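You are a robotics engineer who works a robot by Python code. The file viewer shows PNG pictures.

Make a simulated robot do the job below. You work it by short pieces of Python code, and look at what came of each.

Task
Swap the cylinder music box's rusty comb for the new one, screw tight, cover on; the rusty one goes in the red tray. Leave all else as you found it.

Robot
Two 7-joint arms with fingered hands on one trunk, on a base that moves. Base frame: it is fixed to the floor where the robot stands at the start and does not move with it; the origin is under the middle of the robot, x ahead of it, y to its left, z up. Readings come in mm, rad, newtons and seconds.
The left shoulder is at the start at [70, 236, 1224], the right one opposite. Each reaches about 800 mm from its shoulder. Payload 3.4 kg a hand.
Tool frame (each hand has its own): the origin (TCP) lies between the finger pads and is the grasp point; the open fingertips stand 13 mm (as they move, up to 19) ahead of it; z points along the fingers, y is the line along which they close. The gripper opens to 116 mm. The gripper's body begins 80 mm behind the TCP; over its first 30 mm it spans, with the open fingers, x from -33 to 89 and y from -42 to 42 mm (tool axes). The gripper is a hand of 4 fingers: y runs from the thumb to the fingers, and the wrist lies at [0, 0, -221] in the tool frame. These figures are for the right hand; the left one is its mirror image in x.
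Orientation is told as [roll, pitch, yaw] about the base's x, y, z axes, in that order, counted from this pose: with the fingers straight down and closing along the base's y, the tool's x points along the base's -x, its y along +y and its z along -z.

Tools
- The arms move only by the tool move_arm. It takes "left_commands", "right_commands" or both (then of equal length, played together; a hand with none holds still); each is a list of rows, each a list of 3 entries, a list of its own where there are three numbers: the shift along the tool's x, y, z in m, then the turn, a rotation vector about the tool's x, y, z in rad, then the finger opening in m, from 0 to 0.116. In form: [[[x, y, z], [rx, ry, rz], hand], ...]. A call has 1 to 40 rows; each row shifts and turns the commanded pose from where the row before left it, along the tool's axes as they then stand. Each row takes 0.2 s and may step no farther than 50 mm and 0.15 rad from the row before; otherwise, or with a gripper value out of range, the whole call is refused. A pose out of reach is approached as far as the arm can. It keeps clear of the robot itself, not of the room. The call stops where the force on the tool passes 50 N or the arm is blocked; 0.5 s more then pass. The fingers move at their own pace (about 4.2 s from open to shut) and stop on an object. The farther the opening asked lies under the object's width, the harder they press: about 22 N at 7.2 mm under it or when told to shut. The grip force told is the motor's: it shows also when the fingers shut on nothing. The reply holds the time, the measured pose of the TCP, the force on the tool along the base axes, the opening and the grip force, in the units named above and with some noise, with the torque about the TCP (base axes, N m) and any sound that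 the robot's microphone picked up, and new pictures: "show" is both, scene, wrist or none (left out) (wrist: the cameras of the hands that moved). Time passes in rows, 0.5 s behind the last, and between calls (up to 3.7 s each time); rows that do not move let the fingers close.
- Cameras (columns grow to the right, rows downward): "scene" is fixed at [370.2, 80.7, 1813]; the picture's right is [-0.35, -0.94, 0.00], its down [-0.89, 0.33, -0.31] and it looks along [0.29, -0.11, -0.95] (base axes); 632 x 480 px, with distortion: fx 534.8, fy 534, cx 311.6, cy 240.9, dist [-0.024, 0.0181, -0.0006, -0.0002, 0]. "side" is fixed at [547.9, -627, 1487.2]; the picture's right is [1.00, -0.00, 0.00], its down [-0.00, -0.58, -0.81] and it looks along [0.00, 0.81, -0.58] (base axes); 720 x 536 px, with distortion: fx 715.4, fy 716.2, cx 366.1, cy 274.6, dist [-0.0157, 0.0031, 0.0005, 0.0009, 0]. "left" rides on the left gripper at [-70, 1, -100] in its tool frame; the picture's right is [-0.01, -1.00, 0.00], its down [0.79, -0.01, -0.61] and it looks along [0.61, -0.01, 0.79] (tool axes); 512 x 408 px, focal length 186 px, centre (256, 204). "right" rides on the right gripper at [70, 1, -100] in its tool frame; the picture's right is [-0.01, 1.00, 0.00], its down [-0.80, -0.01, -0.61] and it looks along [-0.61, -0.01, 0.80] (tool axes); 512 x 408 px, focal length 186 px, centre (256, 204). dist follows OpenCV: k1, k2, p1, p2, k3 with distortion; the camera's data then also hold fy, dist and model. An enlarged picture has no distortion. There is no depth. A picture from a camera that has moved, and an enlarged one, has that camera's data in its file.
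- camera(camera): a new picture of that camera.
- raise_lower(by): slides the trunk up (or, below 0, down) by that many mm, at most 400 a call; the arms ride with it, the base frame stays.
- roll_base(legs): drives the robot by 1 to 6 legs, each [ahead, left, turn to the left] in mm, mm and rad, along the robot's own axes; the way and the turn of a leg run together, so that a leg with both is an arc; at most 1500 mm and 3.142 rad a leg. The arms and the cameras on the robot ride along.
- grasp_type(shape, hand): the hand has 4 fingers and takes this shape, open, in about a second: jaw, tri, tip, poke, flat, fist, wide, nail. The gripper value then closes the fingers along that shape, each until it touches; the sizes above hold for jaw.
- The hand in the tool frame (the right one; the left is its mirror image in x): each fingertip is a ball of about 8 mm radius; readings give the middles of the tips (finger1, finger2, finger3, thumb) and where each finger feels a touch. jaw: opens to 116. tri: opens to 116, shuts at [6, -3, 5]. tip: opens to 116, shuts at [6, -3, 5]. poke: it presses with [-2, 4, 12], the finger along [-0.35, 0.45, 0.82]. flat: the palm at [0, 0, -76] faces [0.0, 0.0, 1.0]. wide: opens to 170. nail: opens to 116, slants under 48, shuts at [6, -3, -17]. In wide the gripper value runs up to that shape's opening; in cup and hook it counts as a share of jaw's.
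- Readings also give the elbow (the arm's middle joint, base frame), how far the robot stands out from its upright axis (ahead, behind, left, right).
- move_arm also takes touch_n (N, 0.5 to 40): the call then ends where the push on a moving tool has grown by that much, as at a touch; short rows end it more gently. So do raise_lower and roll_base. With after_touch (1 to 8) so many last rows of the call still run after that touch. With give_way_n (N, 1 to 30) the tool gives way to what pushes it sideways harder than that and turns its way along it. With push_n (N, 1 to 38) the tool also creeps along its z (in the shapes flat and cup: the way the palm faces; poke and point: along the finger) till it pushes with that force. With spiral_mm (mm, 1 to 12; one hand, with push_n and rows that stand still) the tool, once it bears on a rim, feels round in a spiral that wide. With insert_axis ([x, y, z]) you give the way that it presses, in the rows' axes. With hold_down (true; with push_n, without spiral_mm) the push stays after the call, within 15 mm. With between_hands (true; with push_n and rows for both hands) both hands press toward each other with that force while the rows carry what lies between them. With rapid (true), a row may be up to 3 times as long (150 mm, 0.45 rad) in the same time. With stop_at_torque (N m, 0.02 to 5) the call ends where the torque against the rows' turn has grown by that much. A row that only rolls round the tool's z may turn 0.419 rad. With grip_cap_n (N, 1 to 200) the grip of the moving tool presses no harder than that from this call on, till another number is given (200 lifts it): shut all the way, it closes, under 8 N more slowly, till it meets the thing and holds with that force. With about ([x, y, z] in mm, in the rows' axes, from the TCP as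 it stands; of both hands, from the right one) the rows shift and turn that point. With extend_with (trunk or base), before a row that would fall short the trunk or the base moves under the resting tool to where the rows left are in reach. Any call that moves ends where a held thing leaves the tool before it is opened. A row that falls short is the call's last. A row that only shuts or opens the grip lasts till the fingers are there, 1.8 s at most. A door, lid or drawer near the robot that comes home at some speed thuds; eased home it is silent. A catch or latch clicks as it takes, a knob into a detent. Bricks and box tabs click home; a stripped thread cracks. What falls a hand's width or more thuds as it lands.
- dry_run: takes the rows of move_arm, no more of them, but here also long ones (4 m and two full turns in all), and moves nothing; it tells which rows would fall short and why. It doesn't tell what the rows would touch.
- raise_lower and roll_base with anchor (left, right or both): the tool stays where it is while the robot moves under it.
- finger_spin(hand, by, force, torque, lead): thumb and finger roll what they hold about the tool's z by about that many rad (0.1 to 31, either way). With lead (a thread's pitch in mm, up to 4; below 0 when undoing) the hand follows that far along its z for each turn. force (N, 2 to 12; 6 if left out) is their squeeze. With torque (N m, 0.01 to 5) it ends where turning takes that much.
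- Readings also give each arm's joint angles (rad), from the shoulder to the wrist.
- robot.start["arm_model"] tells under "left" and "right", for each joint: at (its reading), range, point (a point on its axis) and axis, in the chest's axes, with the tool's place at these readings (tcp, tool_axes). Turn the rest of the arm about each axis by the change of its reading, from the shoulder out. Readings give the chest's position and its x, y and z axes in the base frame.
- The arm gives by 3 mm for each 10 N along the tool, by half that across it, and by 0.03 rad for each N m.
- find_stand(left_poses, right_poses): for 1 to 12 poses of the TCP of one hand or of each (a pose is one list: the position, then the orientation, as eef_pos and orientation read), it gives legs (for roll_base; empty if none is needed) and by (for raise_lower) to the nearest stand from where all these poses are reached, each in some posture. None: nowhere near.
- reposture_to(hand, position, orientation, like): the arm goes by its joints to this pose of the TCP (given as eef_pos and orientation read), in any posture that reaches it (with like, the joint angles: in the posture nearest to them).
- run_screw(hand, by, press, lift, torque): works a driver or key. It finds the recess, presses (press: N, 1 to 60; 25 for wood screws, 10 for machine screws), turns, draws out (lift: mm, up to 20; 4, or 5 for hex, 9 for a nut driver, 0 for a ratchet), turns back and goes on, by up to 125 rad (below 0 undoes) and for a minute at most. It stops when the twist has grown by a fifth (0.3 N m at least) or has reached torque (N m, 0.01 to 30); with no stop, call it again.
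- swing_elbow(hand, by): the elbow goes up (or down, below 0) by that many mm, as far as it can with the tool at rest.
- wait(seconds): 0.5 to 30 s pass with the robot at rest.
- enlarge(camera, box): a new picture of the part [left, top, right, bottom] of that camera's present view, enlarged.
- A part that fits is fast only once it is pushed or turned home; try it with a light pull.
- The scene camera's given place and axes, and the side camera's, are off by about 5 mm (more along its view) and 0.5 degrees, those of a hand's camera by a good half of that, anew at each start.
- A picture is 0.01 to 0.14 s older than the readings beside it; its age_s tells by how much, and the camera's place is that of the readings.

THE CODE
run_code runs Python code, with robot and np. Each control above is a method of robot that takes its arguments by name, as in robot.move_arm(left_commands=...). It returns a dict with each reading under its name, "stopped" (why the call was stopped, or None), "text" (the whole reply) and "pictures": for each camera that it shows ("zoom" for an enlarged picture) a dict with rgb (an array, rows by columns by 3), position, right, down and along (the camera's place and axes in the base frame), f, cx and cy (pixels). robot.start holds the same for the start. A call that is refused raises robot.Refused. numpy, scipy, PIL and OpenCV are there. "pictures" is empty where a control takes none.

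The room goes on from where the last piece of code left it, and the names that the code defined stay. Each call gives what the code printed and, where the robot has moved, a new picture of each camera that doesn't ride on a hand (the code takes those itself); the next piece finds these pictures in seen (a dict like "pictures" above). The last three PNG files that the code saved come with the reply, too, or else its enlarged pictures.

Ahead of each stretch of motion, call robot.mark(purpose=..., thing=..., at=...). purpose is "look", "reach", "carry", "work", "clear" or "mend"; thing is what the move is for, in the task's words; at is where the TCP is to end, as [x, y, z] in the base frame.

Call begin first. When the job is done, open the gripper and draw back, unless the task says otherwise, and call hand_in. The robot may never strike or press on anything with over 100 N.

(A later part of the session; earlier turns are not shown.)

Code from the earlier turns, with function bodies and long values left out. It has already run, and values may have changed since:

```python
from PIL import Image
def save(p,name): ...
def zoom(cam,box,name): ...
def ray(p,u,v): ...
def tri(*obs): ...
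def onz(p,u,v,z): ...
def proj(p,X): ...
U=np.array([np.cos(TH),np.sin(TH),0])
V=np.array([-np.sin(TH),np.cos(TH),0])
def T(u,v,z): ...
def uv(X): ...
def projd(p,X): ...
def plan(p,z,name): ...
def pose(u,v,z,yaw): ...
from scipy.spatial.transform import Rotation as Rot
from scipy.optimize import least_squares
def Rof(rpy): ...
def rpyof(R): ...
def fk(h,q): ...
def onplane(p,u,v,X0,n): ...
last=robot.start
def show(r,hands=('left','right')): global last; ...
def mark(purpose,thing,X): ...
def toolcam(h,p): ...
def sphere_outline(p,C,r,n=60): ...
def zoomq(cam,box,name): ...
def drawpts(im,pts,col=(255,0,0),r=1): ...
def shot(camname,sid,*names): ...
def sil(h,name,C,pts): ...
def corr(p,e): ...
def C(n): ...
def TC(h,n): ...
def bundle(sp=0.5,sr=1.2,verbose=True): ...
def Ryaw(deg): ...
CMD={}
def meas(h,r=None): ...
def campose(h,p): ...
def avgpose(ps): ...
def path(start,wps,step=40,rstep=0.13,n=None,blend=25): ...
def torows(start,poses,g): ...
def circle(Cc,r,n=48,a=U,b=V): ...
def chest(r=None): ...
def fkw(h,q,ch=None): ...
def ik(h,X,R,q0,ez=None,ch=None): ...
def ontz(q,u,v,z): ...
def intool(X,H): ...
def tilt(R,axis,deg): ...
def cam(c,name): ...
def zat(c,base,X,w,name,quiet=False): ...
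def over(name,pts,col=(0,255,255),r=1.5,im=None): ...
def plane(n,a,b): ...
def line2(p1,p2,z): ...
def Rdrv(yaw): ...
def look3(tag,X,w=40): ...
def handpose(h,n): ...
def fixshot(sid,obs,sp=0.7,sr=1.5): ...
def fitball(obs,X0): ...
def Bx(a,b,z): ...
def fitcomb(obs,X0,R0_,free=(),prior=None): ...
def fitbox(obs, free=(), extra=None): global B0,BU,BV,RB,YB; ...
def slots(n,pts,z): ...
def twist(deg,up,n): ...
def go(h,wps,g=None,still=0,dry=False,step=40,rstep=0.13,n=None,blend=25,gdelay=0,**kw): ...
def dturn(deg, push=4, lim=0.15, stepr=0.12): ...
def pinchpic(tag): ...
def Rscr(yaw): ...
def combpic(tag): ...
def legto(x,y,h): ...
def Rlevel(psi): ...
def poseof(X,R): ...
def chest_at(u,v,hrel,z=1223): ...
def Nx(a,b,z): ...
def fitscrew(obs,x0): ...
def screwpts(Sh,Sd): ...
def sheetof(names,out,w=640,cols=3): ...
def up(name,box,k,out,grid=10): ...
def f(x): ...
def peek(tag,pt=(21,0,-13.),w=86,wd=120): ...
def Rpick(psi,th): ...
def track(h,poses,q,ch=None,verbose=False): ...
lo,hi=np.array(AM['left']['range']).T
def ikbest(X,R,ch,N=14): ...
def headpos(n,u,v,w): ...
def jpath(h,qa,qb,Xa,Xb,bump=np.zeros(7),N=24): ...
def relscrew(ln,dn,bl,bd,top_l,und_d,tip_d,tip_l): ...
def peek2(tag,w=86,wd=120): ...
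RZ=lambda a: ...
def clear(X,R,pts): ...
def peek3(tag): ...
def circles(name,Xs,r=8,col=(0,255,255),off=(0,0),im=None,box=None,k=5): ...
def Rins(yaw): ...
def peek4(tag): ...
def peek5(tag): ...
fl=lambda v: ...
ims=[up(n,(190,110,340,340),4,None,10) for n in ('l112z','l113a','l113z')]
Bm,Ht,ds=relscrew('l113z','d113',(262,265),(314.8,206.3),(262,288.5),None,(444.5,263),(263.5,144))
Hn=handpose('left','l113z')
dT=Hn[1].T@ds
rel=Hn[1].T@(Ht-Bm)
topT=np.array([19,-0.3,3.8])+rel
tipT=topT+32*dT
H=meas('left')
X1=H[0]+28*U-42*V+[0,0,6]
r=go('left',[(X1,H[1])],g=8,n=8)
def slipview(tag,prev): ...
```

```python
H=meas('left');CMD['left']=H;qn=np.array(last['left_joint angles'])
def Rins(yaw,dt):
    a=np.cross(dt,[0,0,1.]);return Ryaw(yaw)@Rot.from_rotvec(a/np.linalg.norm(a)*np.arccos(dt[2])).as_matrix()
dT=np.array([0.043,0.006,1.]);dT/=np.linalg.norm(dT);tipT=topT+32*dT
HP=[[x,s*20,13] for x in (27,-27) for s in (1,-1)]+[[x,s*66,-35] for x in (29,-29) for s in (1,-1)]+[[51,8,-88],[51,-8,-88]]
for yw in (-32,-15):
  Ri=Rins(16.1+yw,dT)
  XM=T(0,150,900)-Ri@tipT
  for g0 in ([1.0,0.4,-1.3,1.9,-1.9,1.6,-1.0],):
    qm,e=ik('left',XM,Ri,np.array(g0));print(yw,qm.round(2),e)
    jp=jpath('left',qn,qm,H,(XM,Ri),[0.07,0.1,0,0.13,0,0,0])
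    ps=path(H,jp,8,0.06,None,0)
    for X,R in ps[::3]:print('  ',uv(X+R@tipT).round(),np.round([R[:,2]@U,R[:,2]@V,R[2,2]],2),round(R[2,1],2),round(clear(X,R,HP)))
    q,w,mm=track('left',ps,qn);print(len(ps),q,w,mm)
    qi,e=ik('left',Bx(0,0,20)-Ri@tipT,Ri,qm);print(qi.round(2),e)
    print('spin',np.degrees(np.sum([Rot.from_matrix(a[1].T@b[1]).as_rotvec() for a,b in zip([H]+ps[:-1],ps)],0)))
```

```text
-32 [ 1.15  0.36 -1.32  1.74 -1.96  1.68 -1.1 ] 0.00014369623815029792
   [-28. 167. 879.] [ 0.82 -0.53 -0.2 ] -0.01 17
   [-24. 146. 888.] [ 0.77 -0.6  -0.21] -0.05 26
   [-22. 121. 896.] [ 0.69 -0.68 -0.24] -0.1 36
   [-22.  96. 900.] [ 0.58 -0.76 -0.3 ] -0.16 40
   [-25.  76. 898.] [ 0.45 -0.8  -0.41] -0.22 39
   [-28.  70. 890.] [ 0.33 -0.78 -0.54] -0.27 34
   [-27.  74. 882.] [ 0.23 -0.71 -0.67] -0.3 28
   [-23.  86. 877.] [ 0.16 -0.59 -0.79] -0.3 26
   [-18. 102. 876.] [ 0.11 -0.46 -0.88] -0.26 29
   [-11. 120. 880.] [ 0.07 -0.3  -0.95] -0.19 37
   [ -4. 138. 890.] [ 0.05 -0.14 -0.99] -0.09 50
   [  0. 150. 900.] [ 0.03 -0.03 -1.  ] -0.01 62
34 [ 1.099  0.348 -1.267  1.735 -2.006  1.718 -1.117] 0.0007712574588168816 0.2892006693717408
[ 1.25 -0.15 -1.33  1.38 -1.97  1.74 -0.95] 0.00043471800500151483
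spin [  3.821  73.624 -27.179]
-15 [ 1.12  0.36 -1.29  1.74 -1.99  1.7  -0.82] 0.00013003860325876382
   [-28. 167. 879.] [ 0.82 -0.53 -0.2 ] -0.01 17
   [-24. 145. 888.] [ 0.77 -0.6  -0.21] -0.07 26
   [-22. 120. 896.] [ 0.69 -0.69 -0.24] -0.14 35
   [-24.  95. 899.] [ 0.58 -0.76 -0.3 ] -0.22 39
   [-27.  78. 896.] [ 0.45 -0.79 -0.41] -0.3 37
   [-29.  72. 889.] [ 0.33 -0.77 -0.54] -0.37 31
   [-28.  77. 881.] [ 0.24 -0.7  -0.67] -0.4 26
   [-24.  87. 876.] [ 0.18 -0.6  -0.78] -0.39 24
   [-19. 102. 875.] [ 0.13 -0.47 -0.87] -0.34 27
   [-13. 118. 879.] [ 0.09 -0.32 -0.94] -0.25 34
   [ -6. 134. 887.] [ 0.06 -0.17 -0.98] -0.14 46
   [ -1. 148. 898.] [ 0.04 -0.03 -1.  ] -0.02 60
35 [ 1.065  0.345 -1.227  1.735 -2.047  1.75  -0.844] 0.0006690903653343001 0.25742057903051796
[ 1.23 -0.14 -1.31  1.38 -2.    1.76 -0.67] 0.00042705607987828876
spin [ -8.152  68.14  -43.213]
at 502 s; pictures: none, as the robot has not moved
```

```python
K=9
Ri=Rins(16.1-55,dT);XM=T(10,150,905)-Ri@tipT
qm,e=ik('left',XM,Ri,np.array([1.0,0.4,-1.3,1.9,-1.9,1.6,-1.5]))
Q0=np.array([qn+(qm-qn)*t for t in np.linspace(0,1,K+1)[1:]])
ch=chest();p0,R0,_=fkw('left',qn,ch);tip0=p0+R0@tipT
def cost(x):
    Q=np.vstack([qn,x.reshape(K,7)]);o=[10*np.diff(Q,axis=0).ravel(),30*np.diff(Q,2,axis=0).ravel()];Rp=R0
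    for i in range(1,K+1):
        p,R,_=fkw('left',Q[i],ch);tp=uv(p+R@tipT);ref=uv(tip0)+(np.array([10,150,905])-uv(tip0))*i/K
        o.append((tp-ref)*([0.02,0.06,0.15] if i<K else [0.1,0.2,0.3]));o.append([0.5*max(0,135-tp[1])]);o.append(Rot.from_matrix(Rp.T@R).as_rotvec()*[10,10,30]);Rp=R
    o.append(100*(R@dT-[0,0,-1]));return np.concatenate(o)
s=least_squares(cost,Q0.ravel(),bounds=(np.tile(lo+.15,K),np.tile(hi-.15,K)),max_nfev=25)
Q=s.x.reshape(K,7);jp=[]
for i,q in enumerate(Q):
    p,R,_=fkw('left',q,ch);t=(i+1)/K
    R=Rot.from_rotvec((1-t)*Rot.from_matrix(H[1]@R0.T).as_rotvec()).as_matrix()@R;p=p+(H[0]-p0)*(1-t);jp.append((p,R))
    print(q.round(2),uv(p+R@tipT).round(),np.round([R[:,2]@U,R[:,2]@V,R[2,2]],2),round(R[2,1],2),round(clear(p,R,HP)))
ps=path(H,jp,8,0.06,None,3)
q,w,mm=track('left',ps,qn,verbose=True);print(len(ps),q,w,mm,np.degrees(rpyof(ps[-1][1])))
print('spin',np.degrees(np.sum([Rot.from_matrix(a[1].T@b[1]).as_rotvec() for a,b in zip([H]+ps[:-1],ps)],0)))
print(robot.dry_run(left_commands=torows(H,ps,8))['text'])
```

```text
[ 0.01  1.08 -0.85  2.17 -1.68 -0.02 -2.35] [ -8. 163. 881.] [ 0.74 -0.62 -0.27] -0.02 23
[ 0.18  1.05 -0.86  2.13 -1.7   0.22 -2.23] [  8. 161. 883.] [ 0.65 -0.67 -0.36] -0.03 27
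[ 0.34  1.01 -0.89  2.09 -1.73  0.45 -2.12] [ 19. 160. 887.] [ 0.55 -0.69 -0.47] -0.06 33
[ 0.5   0.94 -0.92  2.05 -1.76  0.68 -2.01] [ 24. 159. 890.] [ 0.46 -0.68 -0.58] -0.08 38
[ 0.65  0.86 -0.97  2.   -1.8   0.91 -1.91] [ 27. 157. 893.] [ 0.36 -0.63 -0.69] -0.1 43
[ 0.79  0.75 -1.03  1.95 -1.84  1.12 -1.81] [ 27. 155. 896.] [ 0.26 -0.54 -0.8 ] -0.11 49
[ 0.92  0.63 -1.1   1.88 -1.88  1.32 -1.72] [ 23. 152. 898.] [ 0.17 -0.42 -0.89] -0.1 54
[ 1.03  0.49 -1.18  1.81 -1.92  1.52 -1.62] [ 15. 150. 900.] [ 0.08 -0.26 -0.96] -0.07 59
[ 1.12  0.35 -1.28  1.74 -1.96  1.71 -1.53] [  4. 153. 905.] [ 0.02 -0.05 -1.  ] -0.01 67
[-0.13  1.09 -0.84  2.2  -1.66 -0.21 -2.45] 0.0 0.04
[-0.1   1.09 -0.84  2.19 -1.65 -0.16 -2.45] 0.0 0.05
[-0.05  1.08 -0.84  2.18 -1.65 -0.09 -2.42] 0.0 0.07
[ 0.04  1.09 -0.89  2.16 -1.67 -0.04 -2.35] 0.0 0.1
[ 0.07  1.07 -0.86  2.15 -1.7   0.06 -2.3 ] 0.0 0.1
[ 0.13  1.06 -0.85  2.14 -1.7   0.15 -2.27] 0.0 0.09
[ 0.18  1.04 -0.85  2.12 -1.69  0.25 -2.24] 0.0 0.1
[ 0.24  1.02 -0.85  2.11 -1.72  0.35 -2.18] 0.0 0.1
[ 0.31  1.   -0.86  2.09 -1.72  0.45 -2.14] 0.0 0.1
[ 0.37  0.97 -0.87  2.07 -1.74  0.55 -2.09] 0.0 0.1
[ 0.43  0.95 -0.88  2.06 -1.76  0.64 -2.05] 0.0 0.09
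[ 0.49  0.92 -0.89  2.04 -1.77  0.73 -2.01] 0.0 0.09
[ 0.54  0.88 -0.91  2.02 -1.79  0.82 -1.97] 0.0 0.09
[ 0.6   0.85 -0.92  2.   -1.81  0.91 -1.94] 0.0 0.09
[ 0.65  0.81 -0.94  1.99 -1.82  0.99 -1.9 ] 0.0 0.08
[ 0.71  0.78 -0.97  1.97 -1.84  1.06 -1.86] 0.0 0.08
[ 0.76  0.74 -0.99  1.94 -1.85  1.14 -1.83] 0.0 0.08
[ 0.8   0.7  -1.01  1.93 -1.87  1.21 -1.79] 0.0 0.07
[ 0.84  0.66 -1.04  1.91 -1.89  1.28 -1.76] 0.0 0.07
[ 0.89  0.62 -1.06  1.88 -1.9   1.34 -1.73] 0.0 0.07
[ 0.92  0.58 -1.09  1.86 -1.92  1.41 -1.7 ] 0.0 0.06
[ 0.96  0.54 -1.12  1.84 -1.93  1.46 -1.67] 0.0 0.06
[ 0.99  0.5  -1.14  1.82 -1.94  1.52 -1.64] 0.0 0.06
[ 1.02  0.46 -1.17  1.8  -1.95  1.58 -1.61] 0.0 0.05
[ 1.05  0.42 -1.2   1.78 -1.97  1.63 -1.59] 0.0 0.05
[ 1.07  0.38 -1.22  1.76 -1.98  1.68 -1.56] 0.0 0.05
[ 1.09  0.36 -1.24  1.75 -1.98  1.71 -1.55] 0.0 0.03
[ 1.1   0.34 -1.25  1.74 -1.99  1.73 -1.54] 0.0 0.02
28 [ 1.097  0.344 -1.25   1.738 -1.986  1.727 -1.539] 0.0013365969812634457 0.28047787882470954 [46.501 69.047  8.101]
spin [18.972 76.64   5.72 ]
every row is in reach
left fingertips at the last pose, as now bent (base frame): [[619.0, 31.0, 939.0], [592.0, 58.0, 936.0], [577.0, 40.0, 935.0], [607.0, 17.0, 938.0]]
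at 502 s; pictures: scene, side
```

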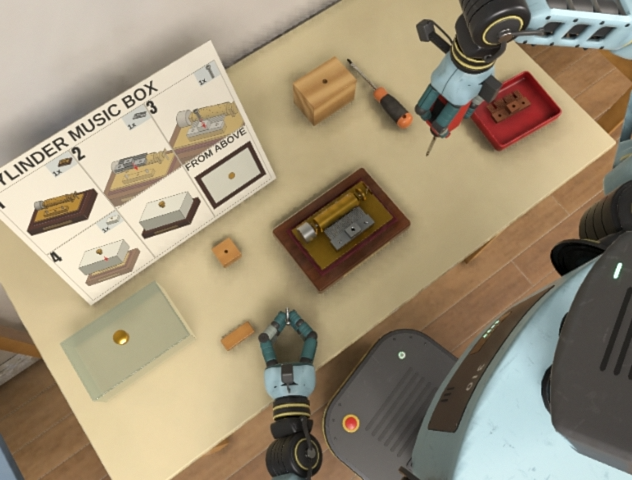

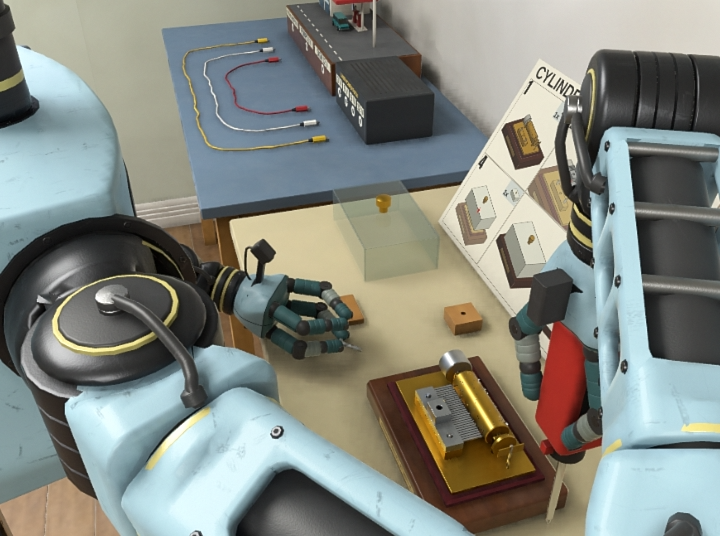

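```python
r=go('left',jp[:4],g=8,step=8,rstep=0.055,blend=3)
slipview('115','114')
```

```text
t 504.8 stopped None
left uvz [ 16.33 172.33 928.1 ] {'eef_pos': [589.5, 72.5, 928.1], 'orientation': [-0.129, -0.94, -0.53], 'ft_force': [-0.6, -0.3, -0.9], 'torque': [0.0, 0.03, 0.0], 'gripper_width': 12.1, 'grasp_force': 3.8, 'joint angles': [0.396, 0.904, -0.808, 2.068, -1.812, 0.747, -2.021], 'elbow': [154.5, 264.6, 1061.9]}
{'left_touch': [None, [20.9, 3.8, 3.9], [20.6, -4.9, 3.6], None], 'right_touch': [[18.1, 22.4, 3.7], [-18.1, 19.2, 3.3], [-15.6, -22.4, 4.0], [19.0, -20.4, 4.0]], "left joints allow a turn about the tool's z of": [1.047, -5.411]}
rows 13 err uvz [-1.78  -0.179 -0.331] rot [ -755.058 -1150.675  -179.871] tips [[-18.5, 7.8, 1.7], [18.9, 10.9, 3.7], [18.7, -12.2, 3.5], [-18.8, -11.1, 3.2]]
at 505 s; pictures: scene, side, l115z.png, o1.png
```

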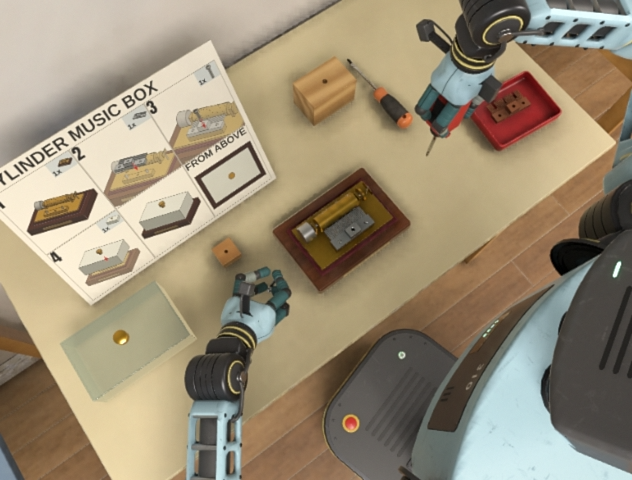

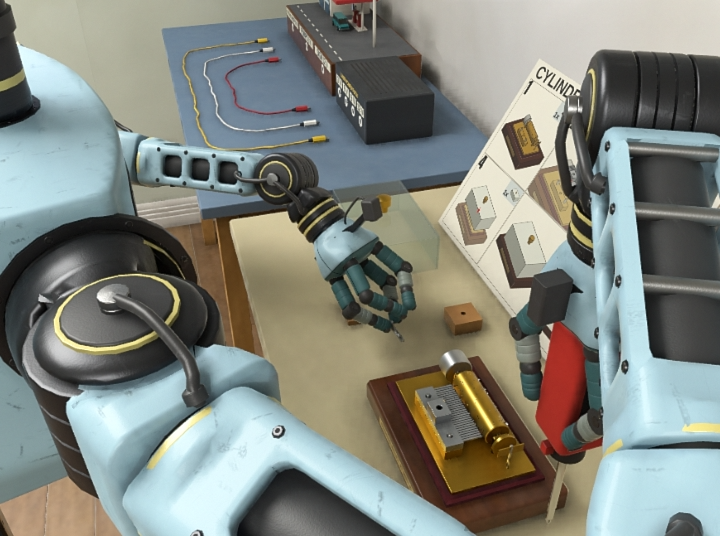

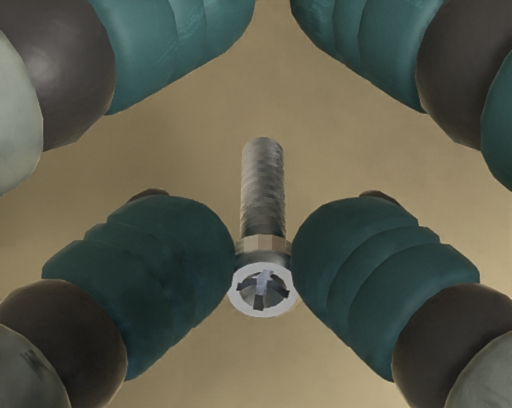

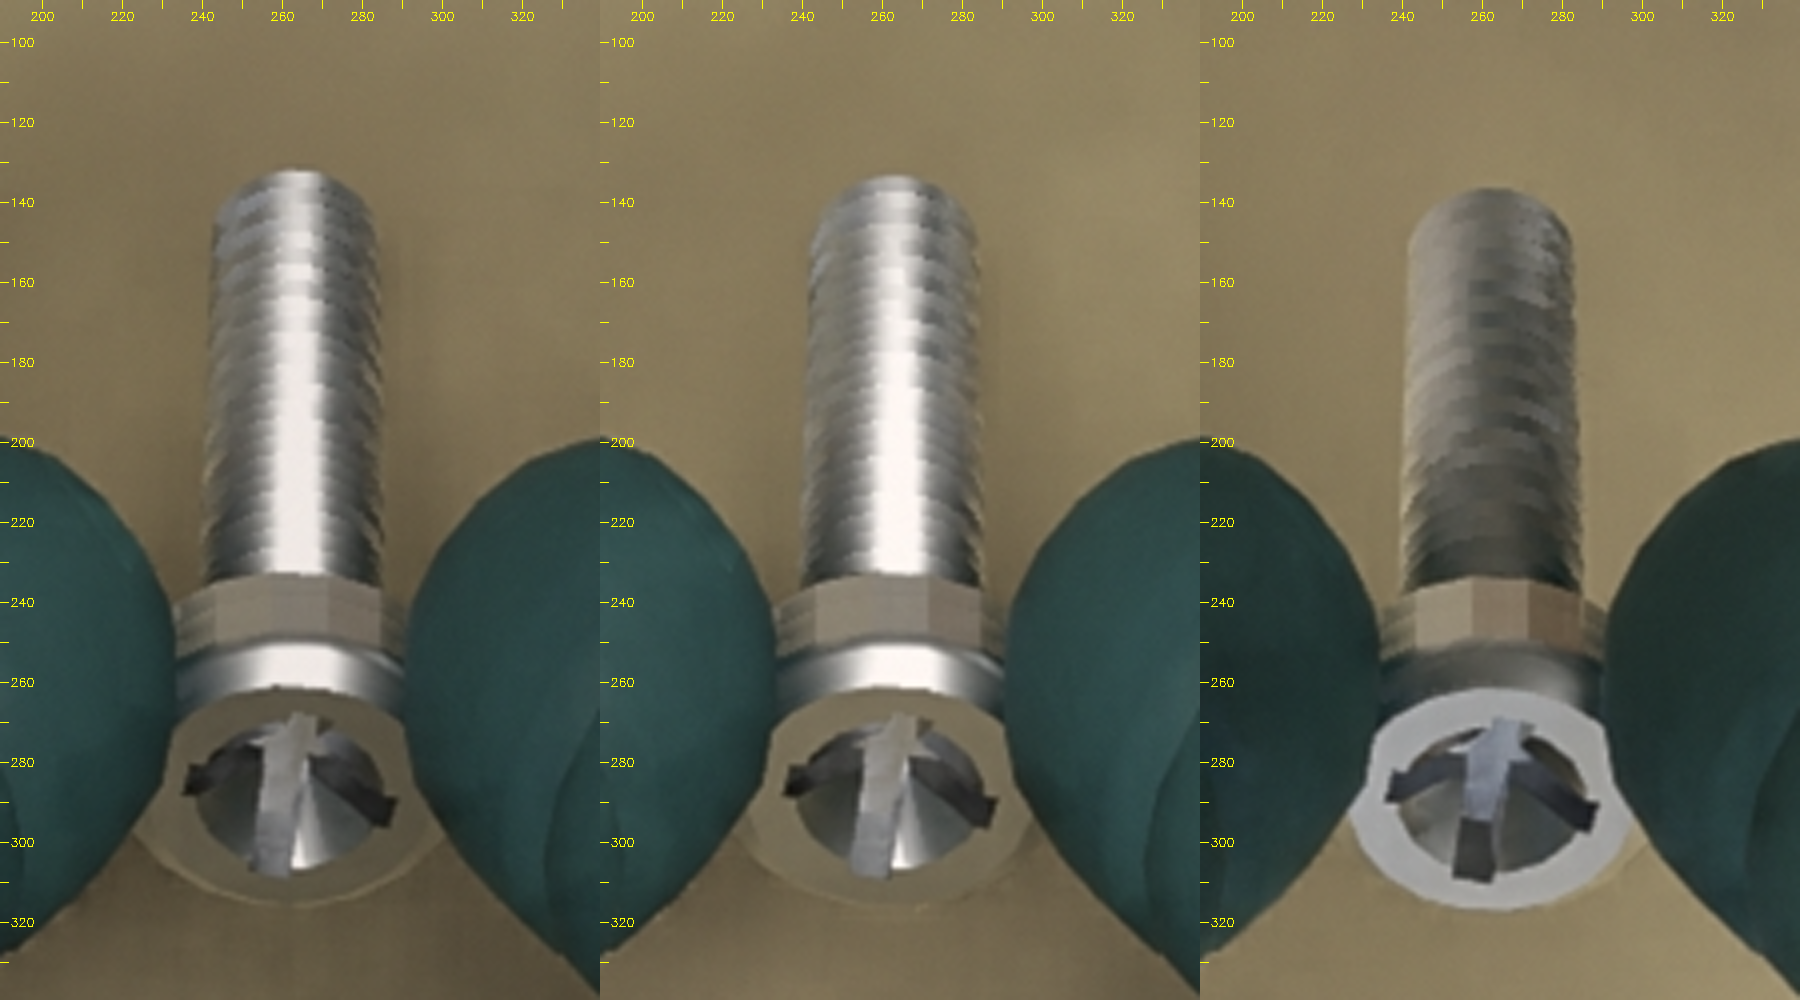

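```python
import inspect
R0=np.diag([-1.,1.,-1.])
m=meas('left')
print(m)
print(CMD['left'])
print(handpose('left','l115z'))
print(len(jp))
for X,R in jp: print(np.round(uv(X),1), np.round(R[:,2],3))
```

```text
(array([589.5,  72.5, 928.1]), array([[-0.509,  0.591,  0.626],
       [ 0.298,  0.803, -0.516],
       [-0.808, -0.076, -0.585]]))
(array([591.161,  73.166, 928.431]), array([[-0.506,  0.595,  0.625],
       [ 0.295,  0.8  , -0.523],
       [-0.811, -0.08 , -0.58 ]]))
(array([590.235,  72.429, 927.885]), array([[-0.508,  0.592,  0.626],
       [ 0.298,  0.803, -0.516],
       [-0.808, -0.076, -0.584]]))
9
[-28.2 180.6 912.2] [ 0.883 -0.386 -0.266]
[ -7.7 178.5 917.5] [ 0.81  -0.464 -0.359]
[  7.5 176.3 923.1] [ 0.723 -0.509 -0.467]
[ 18.1 172.5 928.4] [ 0.625 -0.523 -0.58 ]
[ 25.3 166.8 933.1] [ 0.517 -0.504 -0.692]
[ 29.3 159.1 936.9] [ 0.401 -0.45  -0.798]
[ 29.4 149.9 939.3] [ 0.279 -0.358 -0.891]
[ 24.6 140.7 939.8] [ 0.152 -0.222 -0.963]
[ 16.2 135.1 940.9] [ 0.033 -0.038 -0.999]
at 505 s; pictures: none, as the robot has not moved
```

```python
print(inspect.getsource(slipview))
mark('carry','screw',jp[-1][0])
r=go('left',jp[4:],g=8,step=8,rstep=0.055,blend=3)
slipview('116','l115z')
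```

```text
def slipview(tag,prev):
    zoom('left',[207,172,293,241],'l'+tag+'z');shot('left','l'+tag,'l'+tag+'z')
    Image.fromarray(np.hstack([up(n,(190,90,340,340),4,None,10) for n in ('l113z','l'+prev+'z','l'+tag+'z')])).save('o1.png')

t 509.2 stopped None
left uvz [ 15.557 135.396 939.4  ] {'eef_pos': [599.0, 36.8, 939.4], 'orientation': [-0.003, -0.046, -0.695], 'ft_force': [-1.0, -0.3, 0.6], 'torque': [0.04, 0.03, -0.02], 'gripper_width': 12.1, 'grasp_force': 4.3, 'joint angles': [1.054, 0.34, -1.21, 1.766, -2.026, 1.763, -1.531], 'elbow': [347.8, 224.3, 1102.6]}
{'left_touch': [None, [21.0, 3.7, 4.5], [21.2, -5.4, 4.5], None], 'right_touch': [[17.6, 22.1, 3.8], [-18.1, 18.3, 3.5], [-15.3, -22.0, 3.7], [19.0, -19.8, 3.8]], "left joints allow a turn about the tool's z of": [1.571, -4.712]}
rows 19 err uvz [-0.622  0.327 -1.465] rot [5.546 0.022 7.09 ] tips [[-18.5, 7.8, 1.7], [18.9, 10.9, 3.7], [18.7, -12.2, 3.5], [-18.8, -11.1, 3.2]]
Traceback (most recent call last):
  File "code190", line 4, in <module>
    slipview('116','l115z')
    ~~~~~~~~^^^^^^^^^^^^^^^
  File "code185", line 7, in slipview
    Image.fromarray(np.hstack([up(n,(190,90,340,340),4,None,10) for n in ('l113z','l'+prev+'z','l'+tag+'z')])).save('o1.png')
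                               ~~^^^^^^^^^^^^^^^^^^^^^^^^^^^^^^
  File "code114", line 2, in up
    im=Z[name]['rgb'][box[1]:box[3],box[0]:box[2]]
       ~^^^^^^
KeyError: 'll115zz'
at 509 s; pictures: scene, side, l116z.png
```

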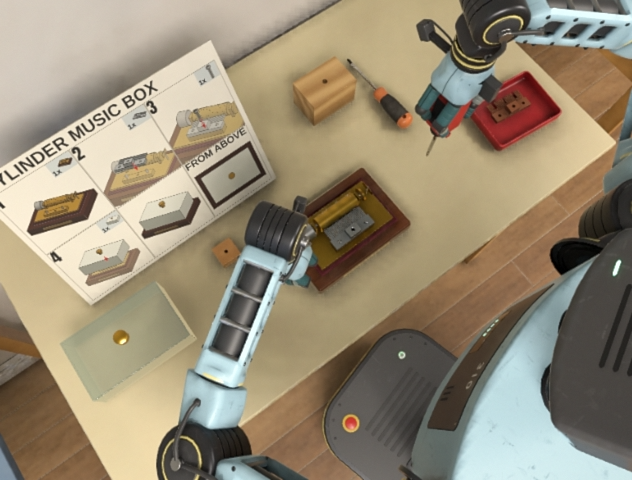

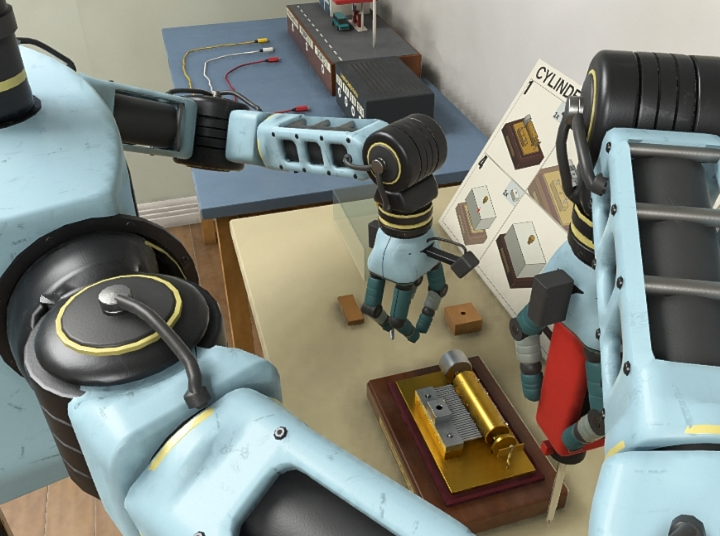

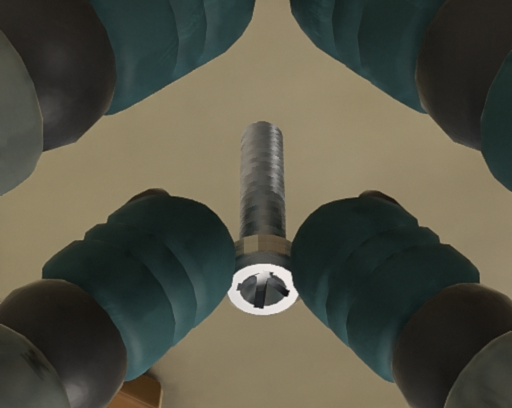

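```python
Image.fromarray(np.hstack([up(n,(190,90,340,340),4,None,10) for n in ('l113z','l115z','l116z')])).save('o1.png')
Hm=meas('left')
tipW=Hm[0]+Hm[1]@np.array([20,0,25.])
zat('side','D0',tipW,60,'d116z')
```

```text
at 509 s; pictures: o1.png, d116z.png
```

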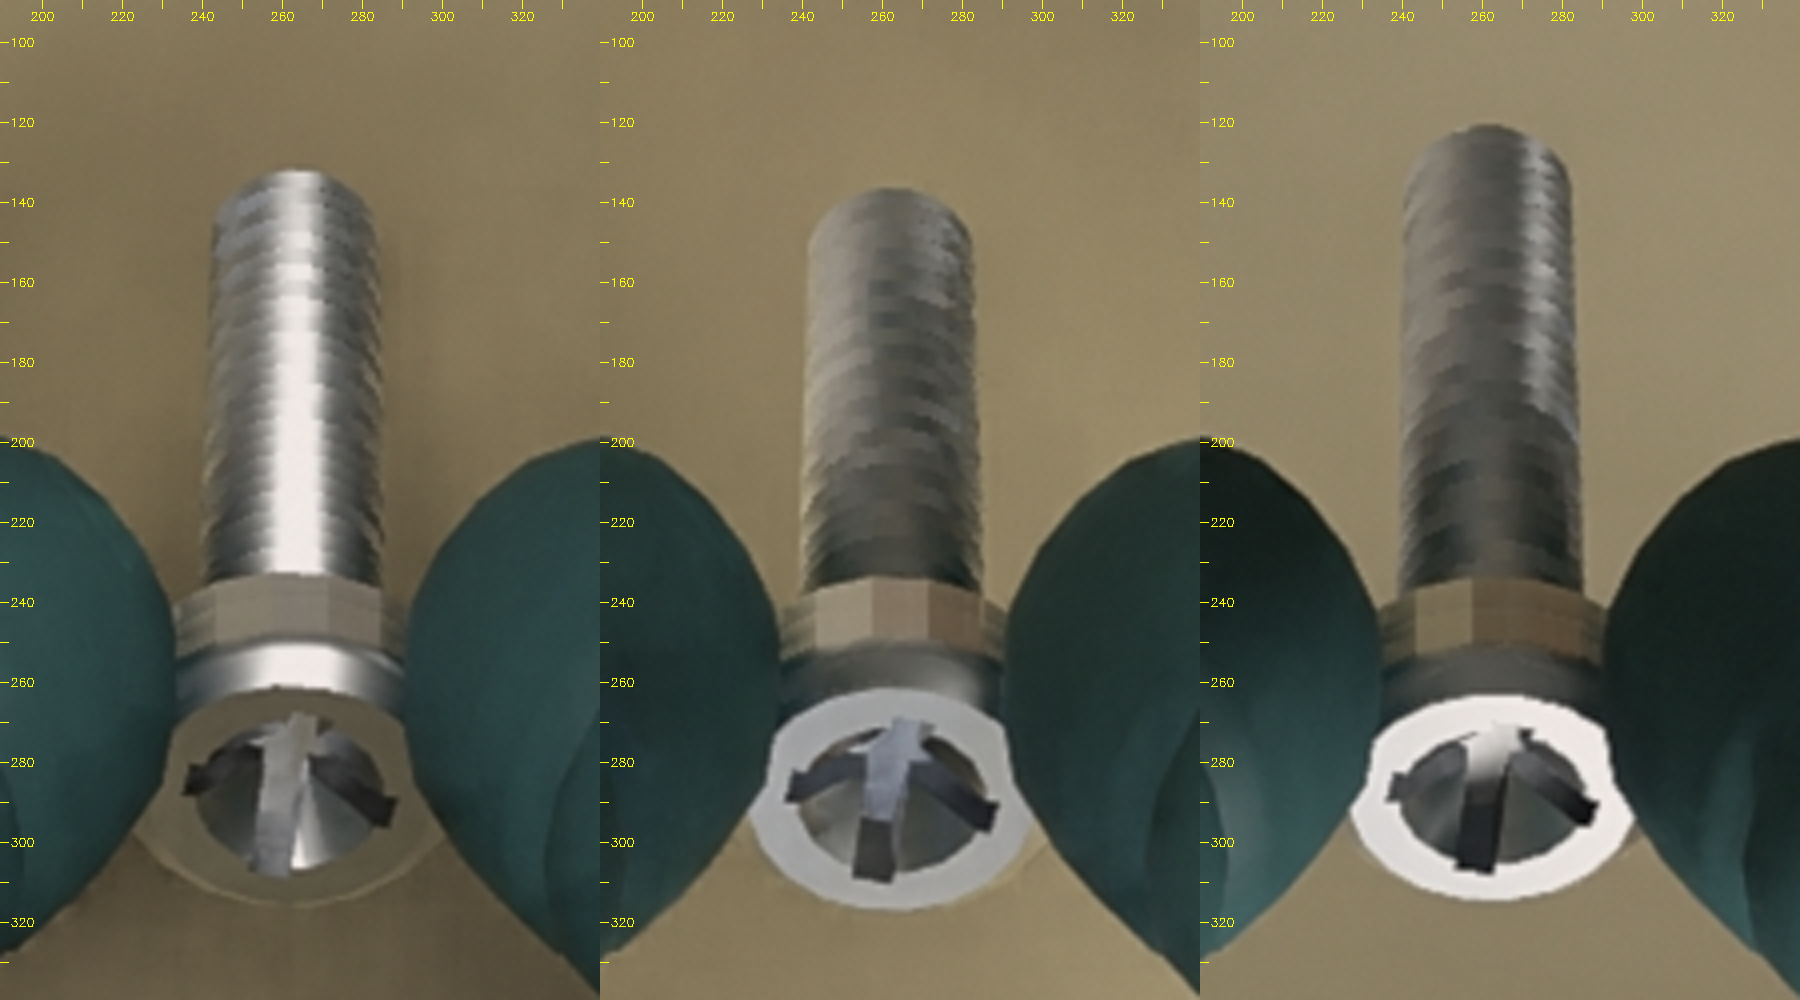

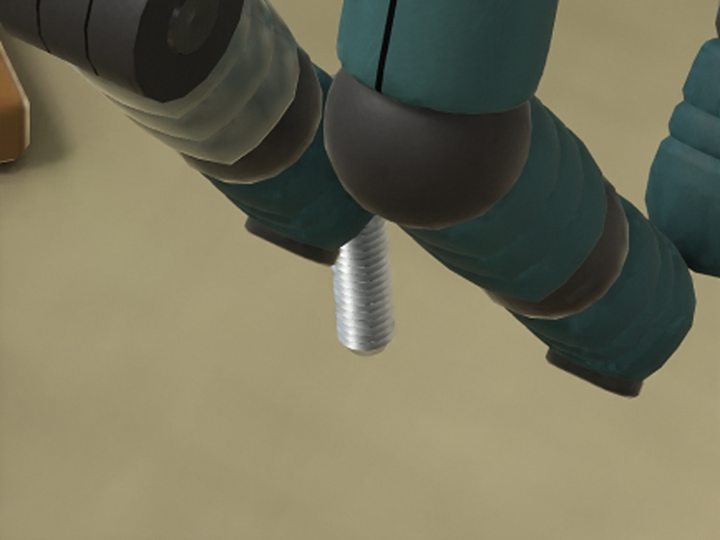

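```python
Hh=handpose('left','l116z')
tipW,e=tri((C('l116z'),261.7,132.5),(C('d116z'),367,340));print(uv(tipW),e,intool(tipW,Hh))
# from hand camera only: length 32 from the head top
def tip_from_px(n,pt,ptip,top_guess=None):
    tc=TC('left',n);o,d=ray(tc,*pt);tg=topT if top_guess is None else top_guess
    top=o+d*((tg-o)@d)
    o,d=ray(tc,*ptip);b=d@(o-top);c=(o-top)@(o-top)-31.3**2;t=-b+np.sqrt(b*b-c);tip=o+t*d
    return top,tip,(tip-top)/np.linalg.norm(tip-top)
print(topT,dT)
for n,a,b in (('l113z',(262,289),(263.5,143.5)),('l115z',(262,289.5),(262.5,148)),('l116z',(262.5,289),(261.7,132.5))): print(n,tip_from_px(n,a,b))
print(uv(Bx(0,0,12)),CMD['left'],Hh)
```

```text
[  5.438 151.023 903.897] [0.1, 0.1] [21.183  0.218 35.551]
[21.786 -0.319  2.679] [0.043 0.006 0.999]
l113z (array([21.724, -0.37 ,  2.737]), array([22.197, -0.072, 34.032]), array([0.015, 0.01 , 1.   ]))
l115z (array([21.768, -0.371,  2.696]), array([22.947,  0.071, 33.971]), array([0.038, 0.014, 0.999]))
l116z (array([21.724, -0.431,  2.738]), array([20.261,  0.186, 33.998]), array([-0.047,  0.02 ,  0.999]))
[  6.275  -1.777 933.284] (array([599.688,  36.659, 940.865]), array([[-0.763,  0.646,  0.033],
       [ 0.645,  0.763, -0.038],
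       [-0.05 , -0.007, -0.999]])) (array([599.849,  36.395, 940.386]), array([[-0.768,  0.64 ,  0.034],
       [ 0.639,  0.768, -0.031],
       [-0.046, -0.002, -0.999]]))
at 509 s; pictures: none, as the robot has not moved
```

```python
topT=np.array([21.75,-0.4,2.7]);dT=np.array([-0.03,0.018,1.0]);dT/=np.linalg.norm(dT);tipT=topT+32*dT
Ri=Rins(-39.8,dT)
def tippose(X,R): return (X-R@tipT,R)
Rc=CMD['left'][1]
from scipy.spatial.transform import Slerp
sl=Slerp([0,1],Rot.from_matrix([Rc,Ri]))
wps=[tippose(T(5.5,140,935),sl(0.2).as_matrix()),tippose(T(5.7,100,952),sl(0.45).as_matrix()),tippose(T(6.1,20,950),sl(0.9).as_matrix()),tippose(Bx(0,0,19),Ri)]
if go('left',wps,g=8,step=8,rstep=0.055,blend=20,dry=True):
    mark('carry','screw',wps[-1][0])
    r=go('left',wps,g=8,step=8,rstep=0.055,blend=20)
    zoom('left',[207,172,293,241],'l117z');shot('left','l117','l117z')
    zat('side','D0',Bx(0,0,16),60,'d117z')
    print('hole px left',projd(C('l117z'),Bx(0,0,12)),'side',projd(C('d117z'),Bx(0,0,12)))
```

```text
24 every row is in reach
left fingertips at the last pose, as now bent (base frame): [[665.0, -117.0, 970.0], [637.0, -90.0, 970.0], [623.0, -108.0, 970.0], [653.0, -131.0, 969.0]]
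t 515.1 stopped None
left uvz [ 18.053 -18.95  973.   ] {'eef_pos': [644.2, -110.8, 973.0], 'orientation': [-0.012, 0.029, -0.692], 'ft_force': [0.0, 0.4, -0.2], 'torque': [-0.02, 0.01, 0.01], 'gripper_width': 12.1, 'grasp_force': 4.4, 'joint angles': [1.323, -0.188, -1.408, 1.314, -1.847, 1.73, -1.344], 'elbow': [440.8, 109.8, 1163.9]}
{'left_touch': [None, [20.9, 3.7, 4.3], [21.4, -4.6, 3.8], None], 'right_touch': [[18.5, 22.0, 3.9], [-18.2, 20.5, 4.0], [-15.5, -21.3, 4.4], [17.8, -20.1, 3.5]], "left joints allow a turn about the tool's z of": [1.571, -4.538]}
rows 24 err uvz [-0.823  0.649 -1.323] rot [ 3.98  -4.591  2.734] tips [[-18.5, 7.8, 1.7], [18.9, 10.9, 3.7], [18.7, -12.2, 3.5], [-18.8, -11.1, 3.2]]
hole px left [267.656 108.482] side [359.688 305.188]
at 515 s; pictures: scene, side, l117z.png, d117z.png
```

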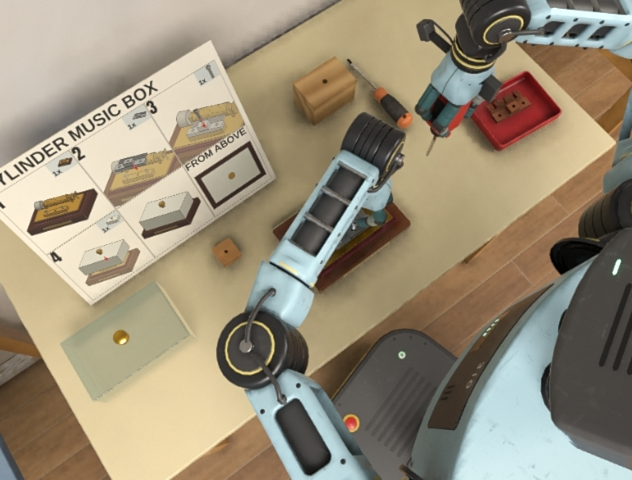

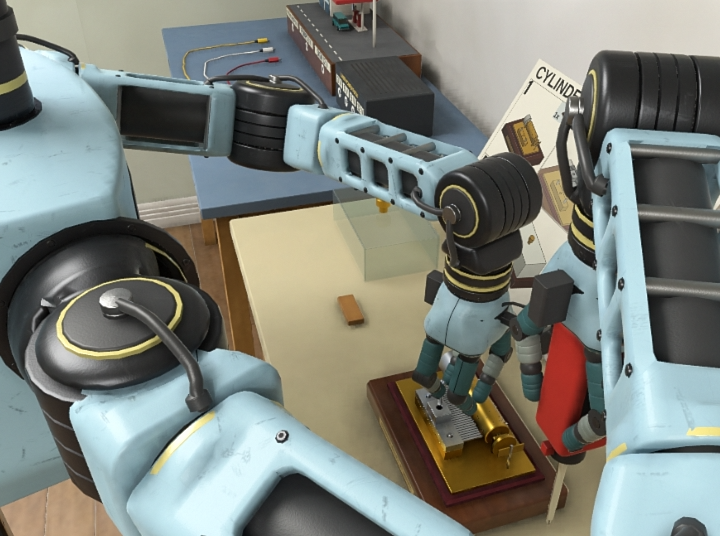

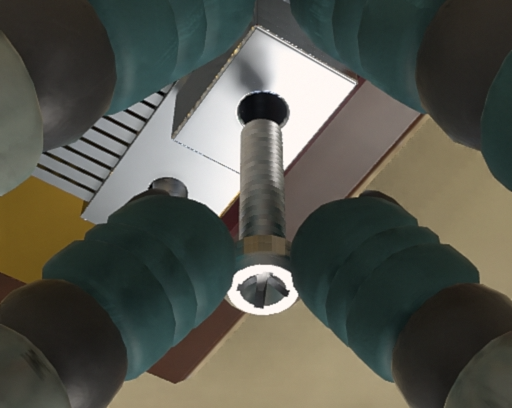

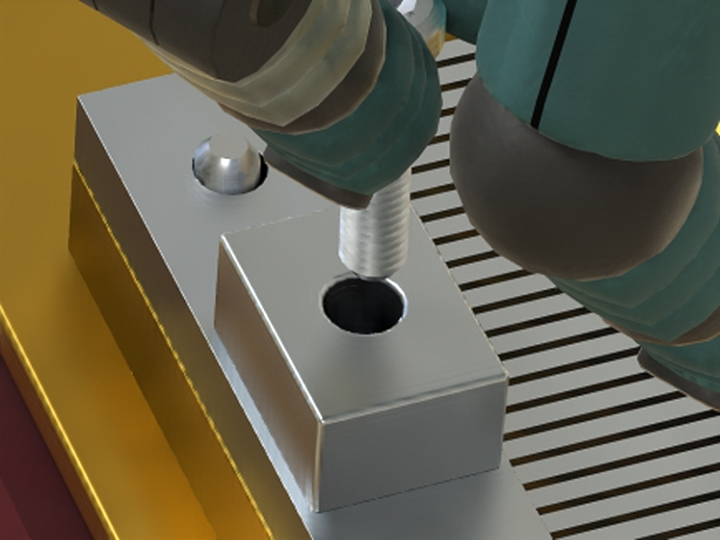

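```python
up('l117z',(200,70,330,330),5,'o1.png',10)
up('d117z',(300,140,450,350),6,'o2.png',10)
zat('side','D0',Bx(0,0,36),60,'d117y')
```

```text
at 515 s; pictures: o1.png, o2.png, d117y.png
```

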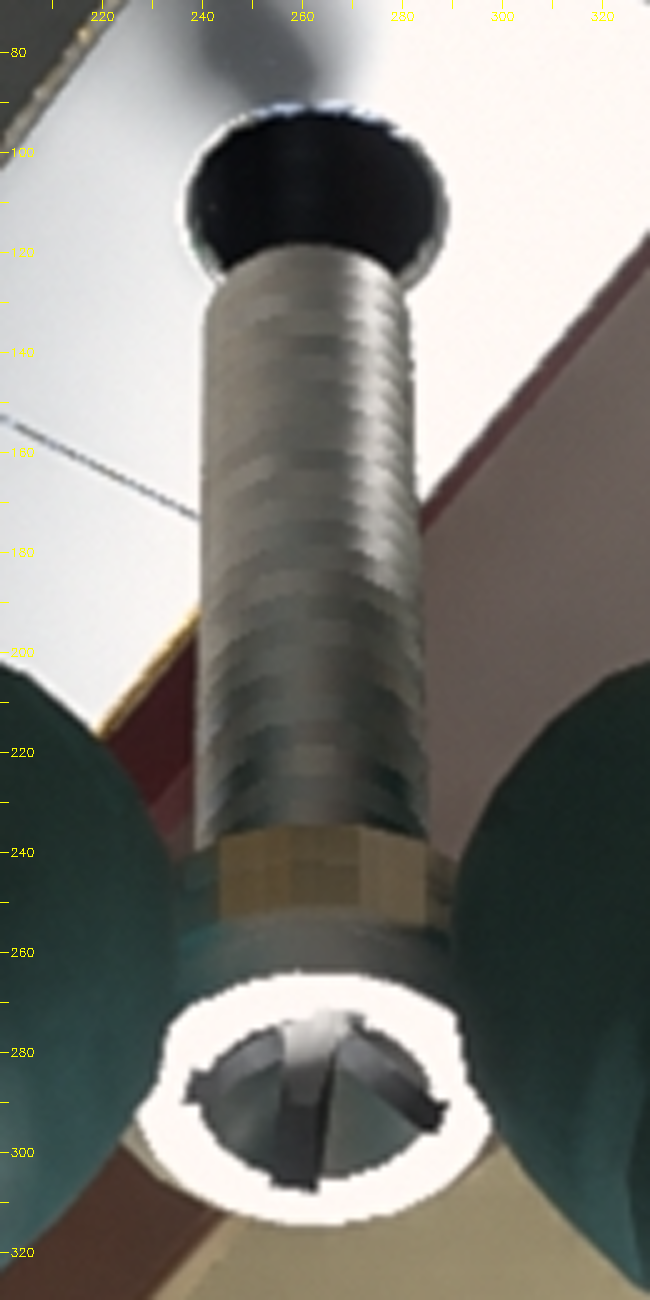

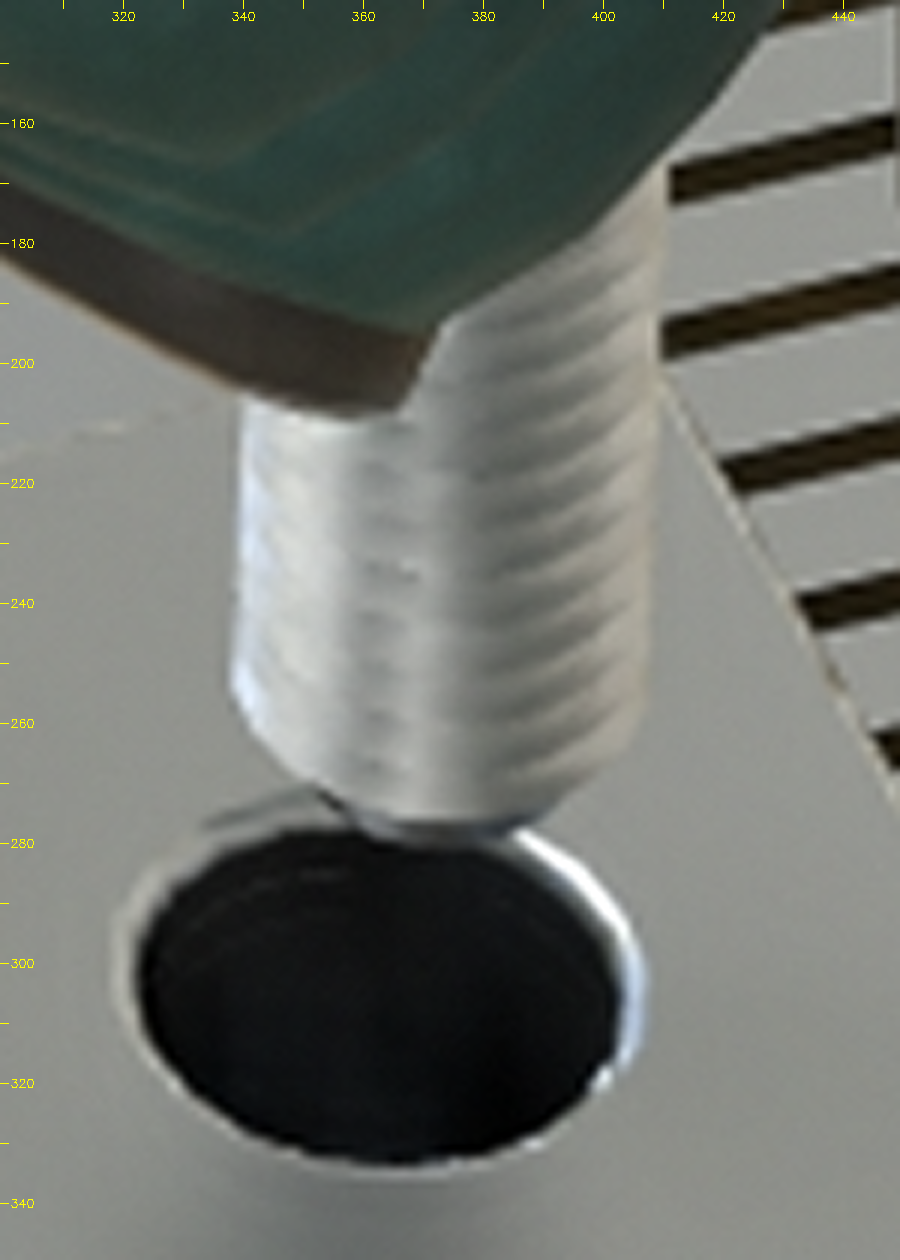

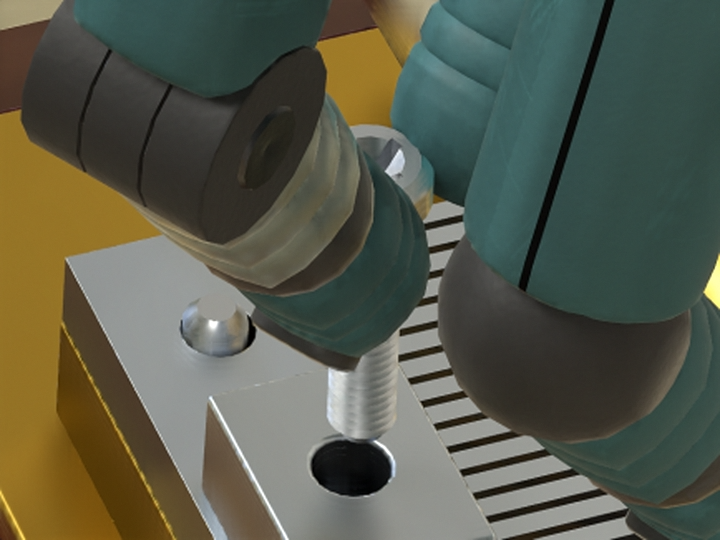

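```python
Hh=handpose('left','l117z')
hole,e=tri((C('l117z'),262.7,110.7),(C('d117z'),362.5,304.5));print('hole',uv(hole),e)
tp,e=tri((C('l117z'),261.3,134),(C('d117z'),372.7,252.5));print('tip',uv(tp),e,intool(tp,Hh))
hd,e=tri((C('l117z'),262.5,289.3),(C('d117y'),372,160));print('head',uv(hd),e,intool(hd,Hh))
print('tip-hole',tp-hole,uv(tp)-uv(hole),'head-hole',hd-hole,uv(hd)-uv(hole))
print(tip_from_px('l117z',(262.5,289.3),(261.3,130)))
print(uv(Hh[0]),uv(CMD['left'][0]))
over('d117y',[hole+[0,0,k] for k in range(0,41,5)])
```

```text
hole [  6.695  -1.177 932.964] [0.3, 0.3]
tip [  7.122  -1.528 939.597] [0.2, 0.2] [20.274  0.196 34.076]
head [  6.312  -1.163 970.348] [0.3, 0.3] [21.886 -0.534  3.363]
tip-hole [ 0.507 -0.219  6.633] [ 0.426 -0.351  6.633] head-hole [-0.372 -0.092 37.383] [-0.383  0.014 37.383]
(array([21.744, -0.431,  2.706]), array([19.79 ,  0.241, 33.938]), array([-0.062,  0.021,  0.998]))
[ 19.152 -19.    973.097] [ 18.876 -19.598 974.323]
at 515 s; pictures: none, as the robot has not moved
```

```python
dW=(tp-hd)/np.linalg.norm(tp-hd);ax=np.cross(dW,[0,0,-1.]);dR=Rot.from_rotvec(ax).as_matrix()
Xc,Rc=CMD['left']
tipC=Xc+Rc@intool(tp,Hh)   # where the command puts that point
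tgt=tipC+np.array([-0.55,0.25,-5.0])
Rn=dR@Rc;Xn=tgt-Rn@intool(tp,Hh)
mark('carry','screw',Xn+[0,0,-17])
r=go('left',[(Xn,Rn)],g=8,n=4)
def look118(tag):
    zoomq('left',[207,172,293,241],'l'+tag+'z');shot('left','l'+tag,'l'+tag+'z')
    zat('side','D0',Bx(0,0,28),60,'d'+tag+'z')
    a=up('l'+tag+'z',(200,90,330,330),4,None,10);b=up('d'+tag+'z',(290,200,440,440),4,None,10)
    Image.fromarray(np.hstack([a,b])).save('o1.png')
look118('118')
```

```text
t 516.2 stopped None
left uvz [ 19.165 -19.062 968.1  ] {'eef_pos': [645.3, -110.6, 968.1], 'orientation': [-0.03, 0.057, -0.685], 'ft_force': [0.2, -0.3, 0.4], 'torque': [0.04, 0.0, -0.01], 'gripper_width': 12.1, 'grasp_force': 4.0, 'joint angles': [1.318, -0.209, -1.414, 1.258, -1.833, 1.737, -1.365], 'elbow': [445.3, 102.2, 1161.3]}
{'left_touch': [None, [21.4, 4.5, 4.2], [21.2, -4.9, 4.0], None], 'right_touch': [[17.8, 22.3, 4.7], [-17.9, 19.9, 3.7], [-15.3, -21.7, 4.2], [17.4, -19.5, 3.1]], "left joints allow a turn about the tool's z of": [1.571, -4.189]}
rows 4 err uvz [-0.124  0.537 -0.68 ] rot [ 3.99  -0.13  10.375] tips [[-18.5, 7.8, 1.7], [18.9, 10.9, 3.7], [18.7, -12.2, 3.5], [-18.8, -11.1, 3.2]]
at 516 s; pictures: scene, side, d118z.png, o1.png
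```

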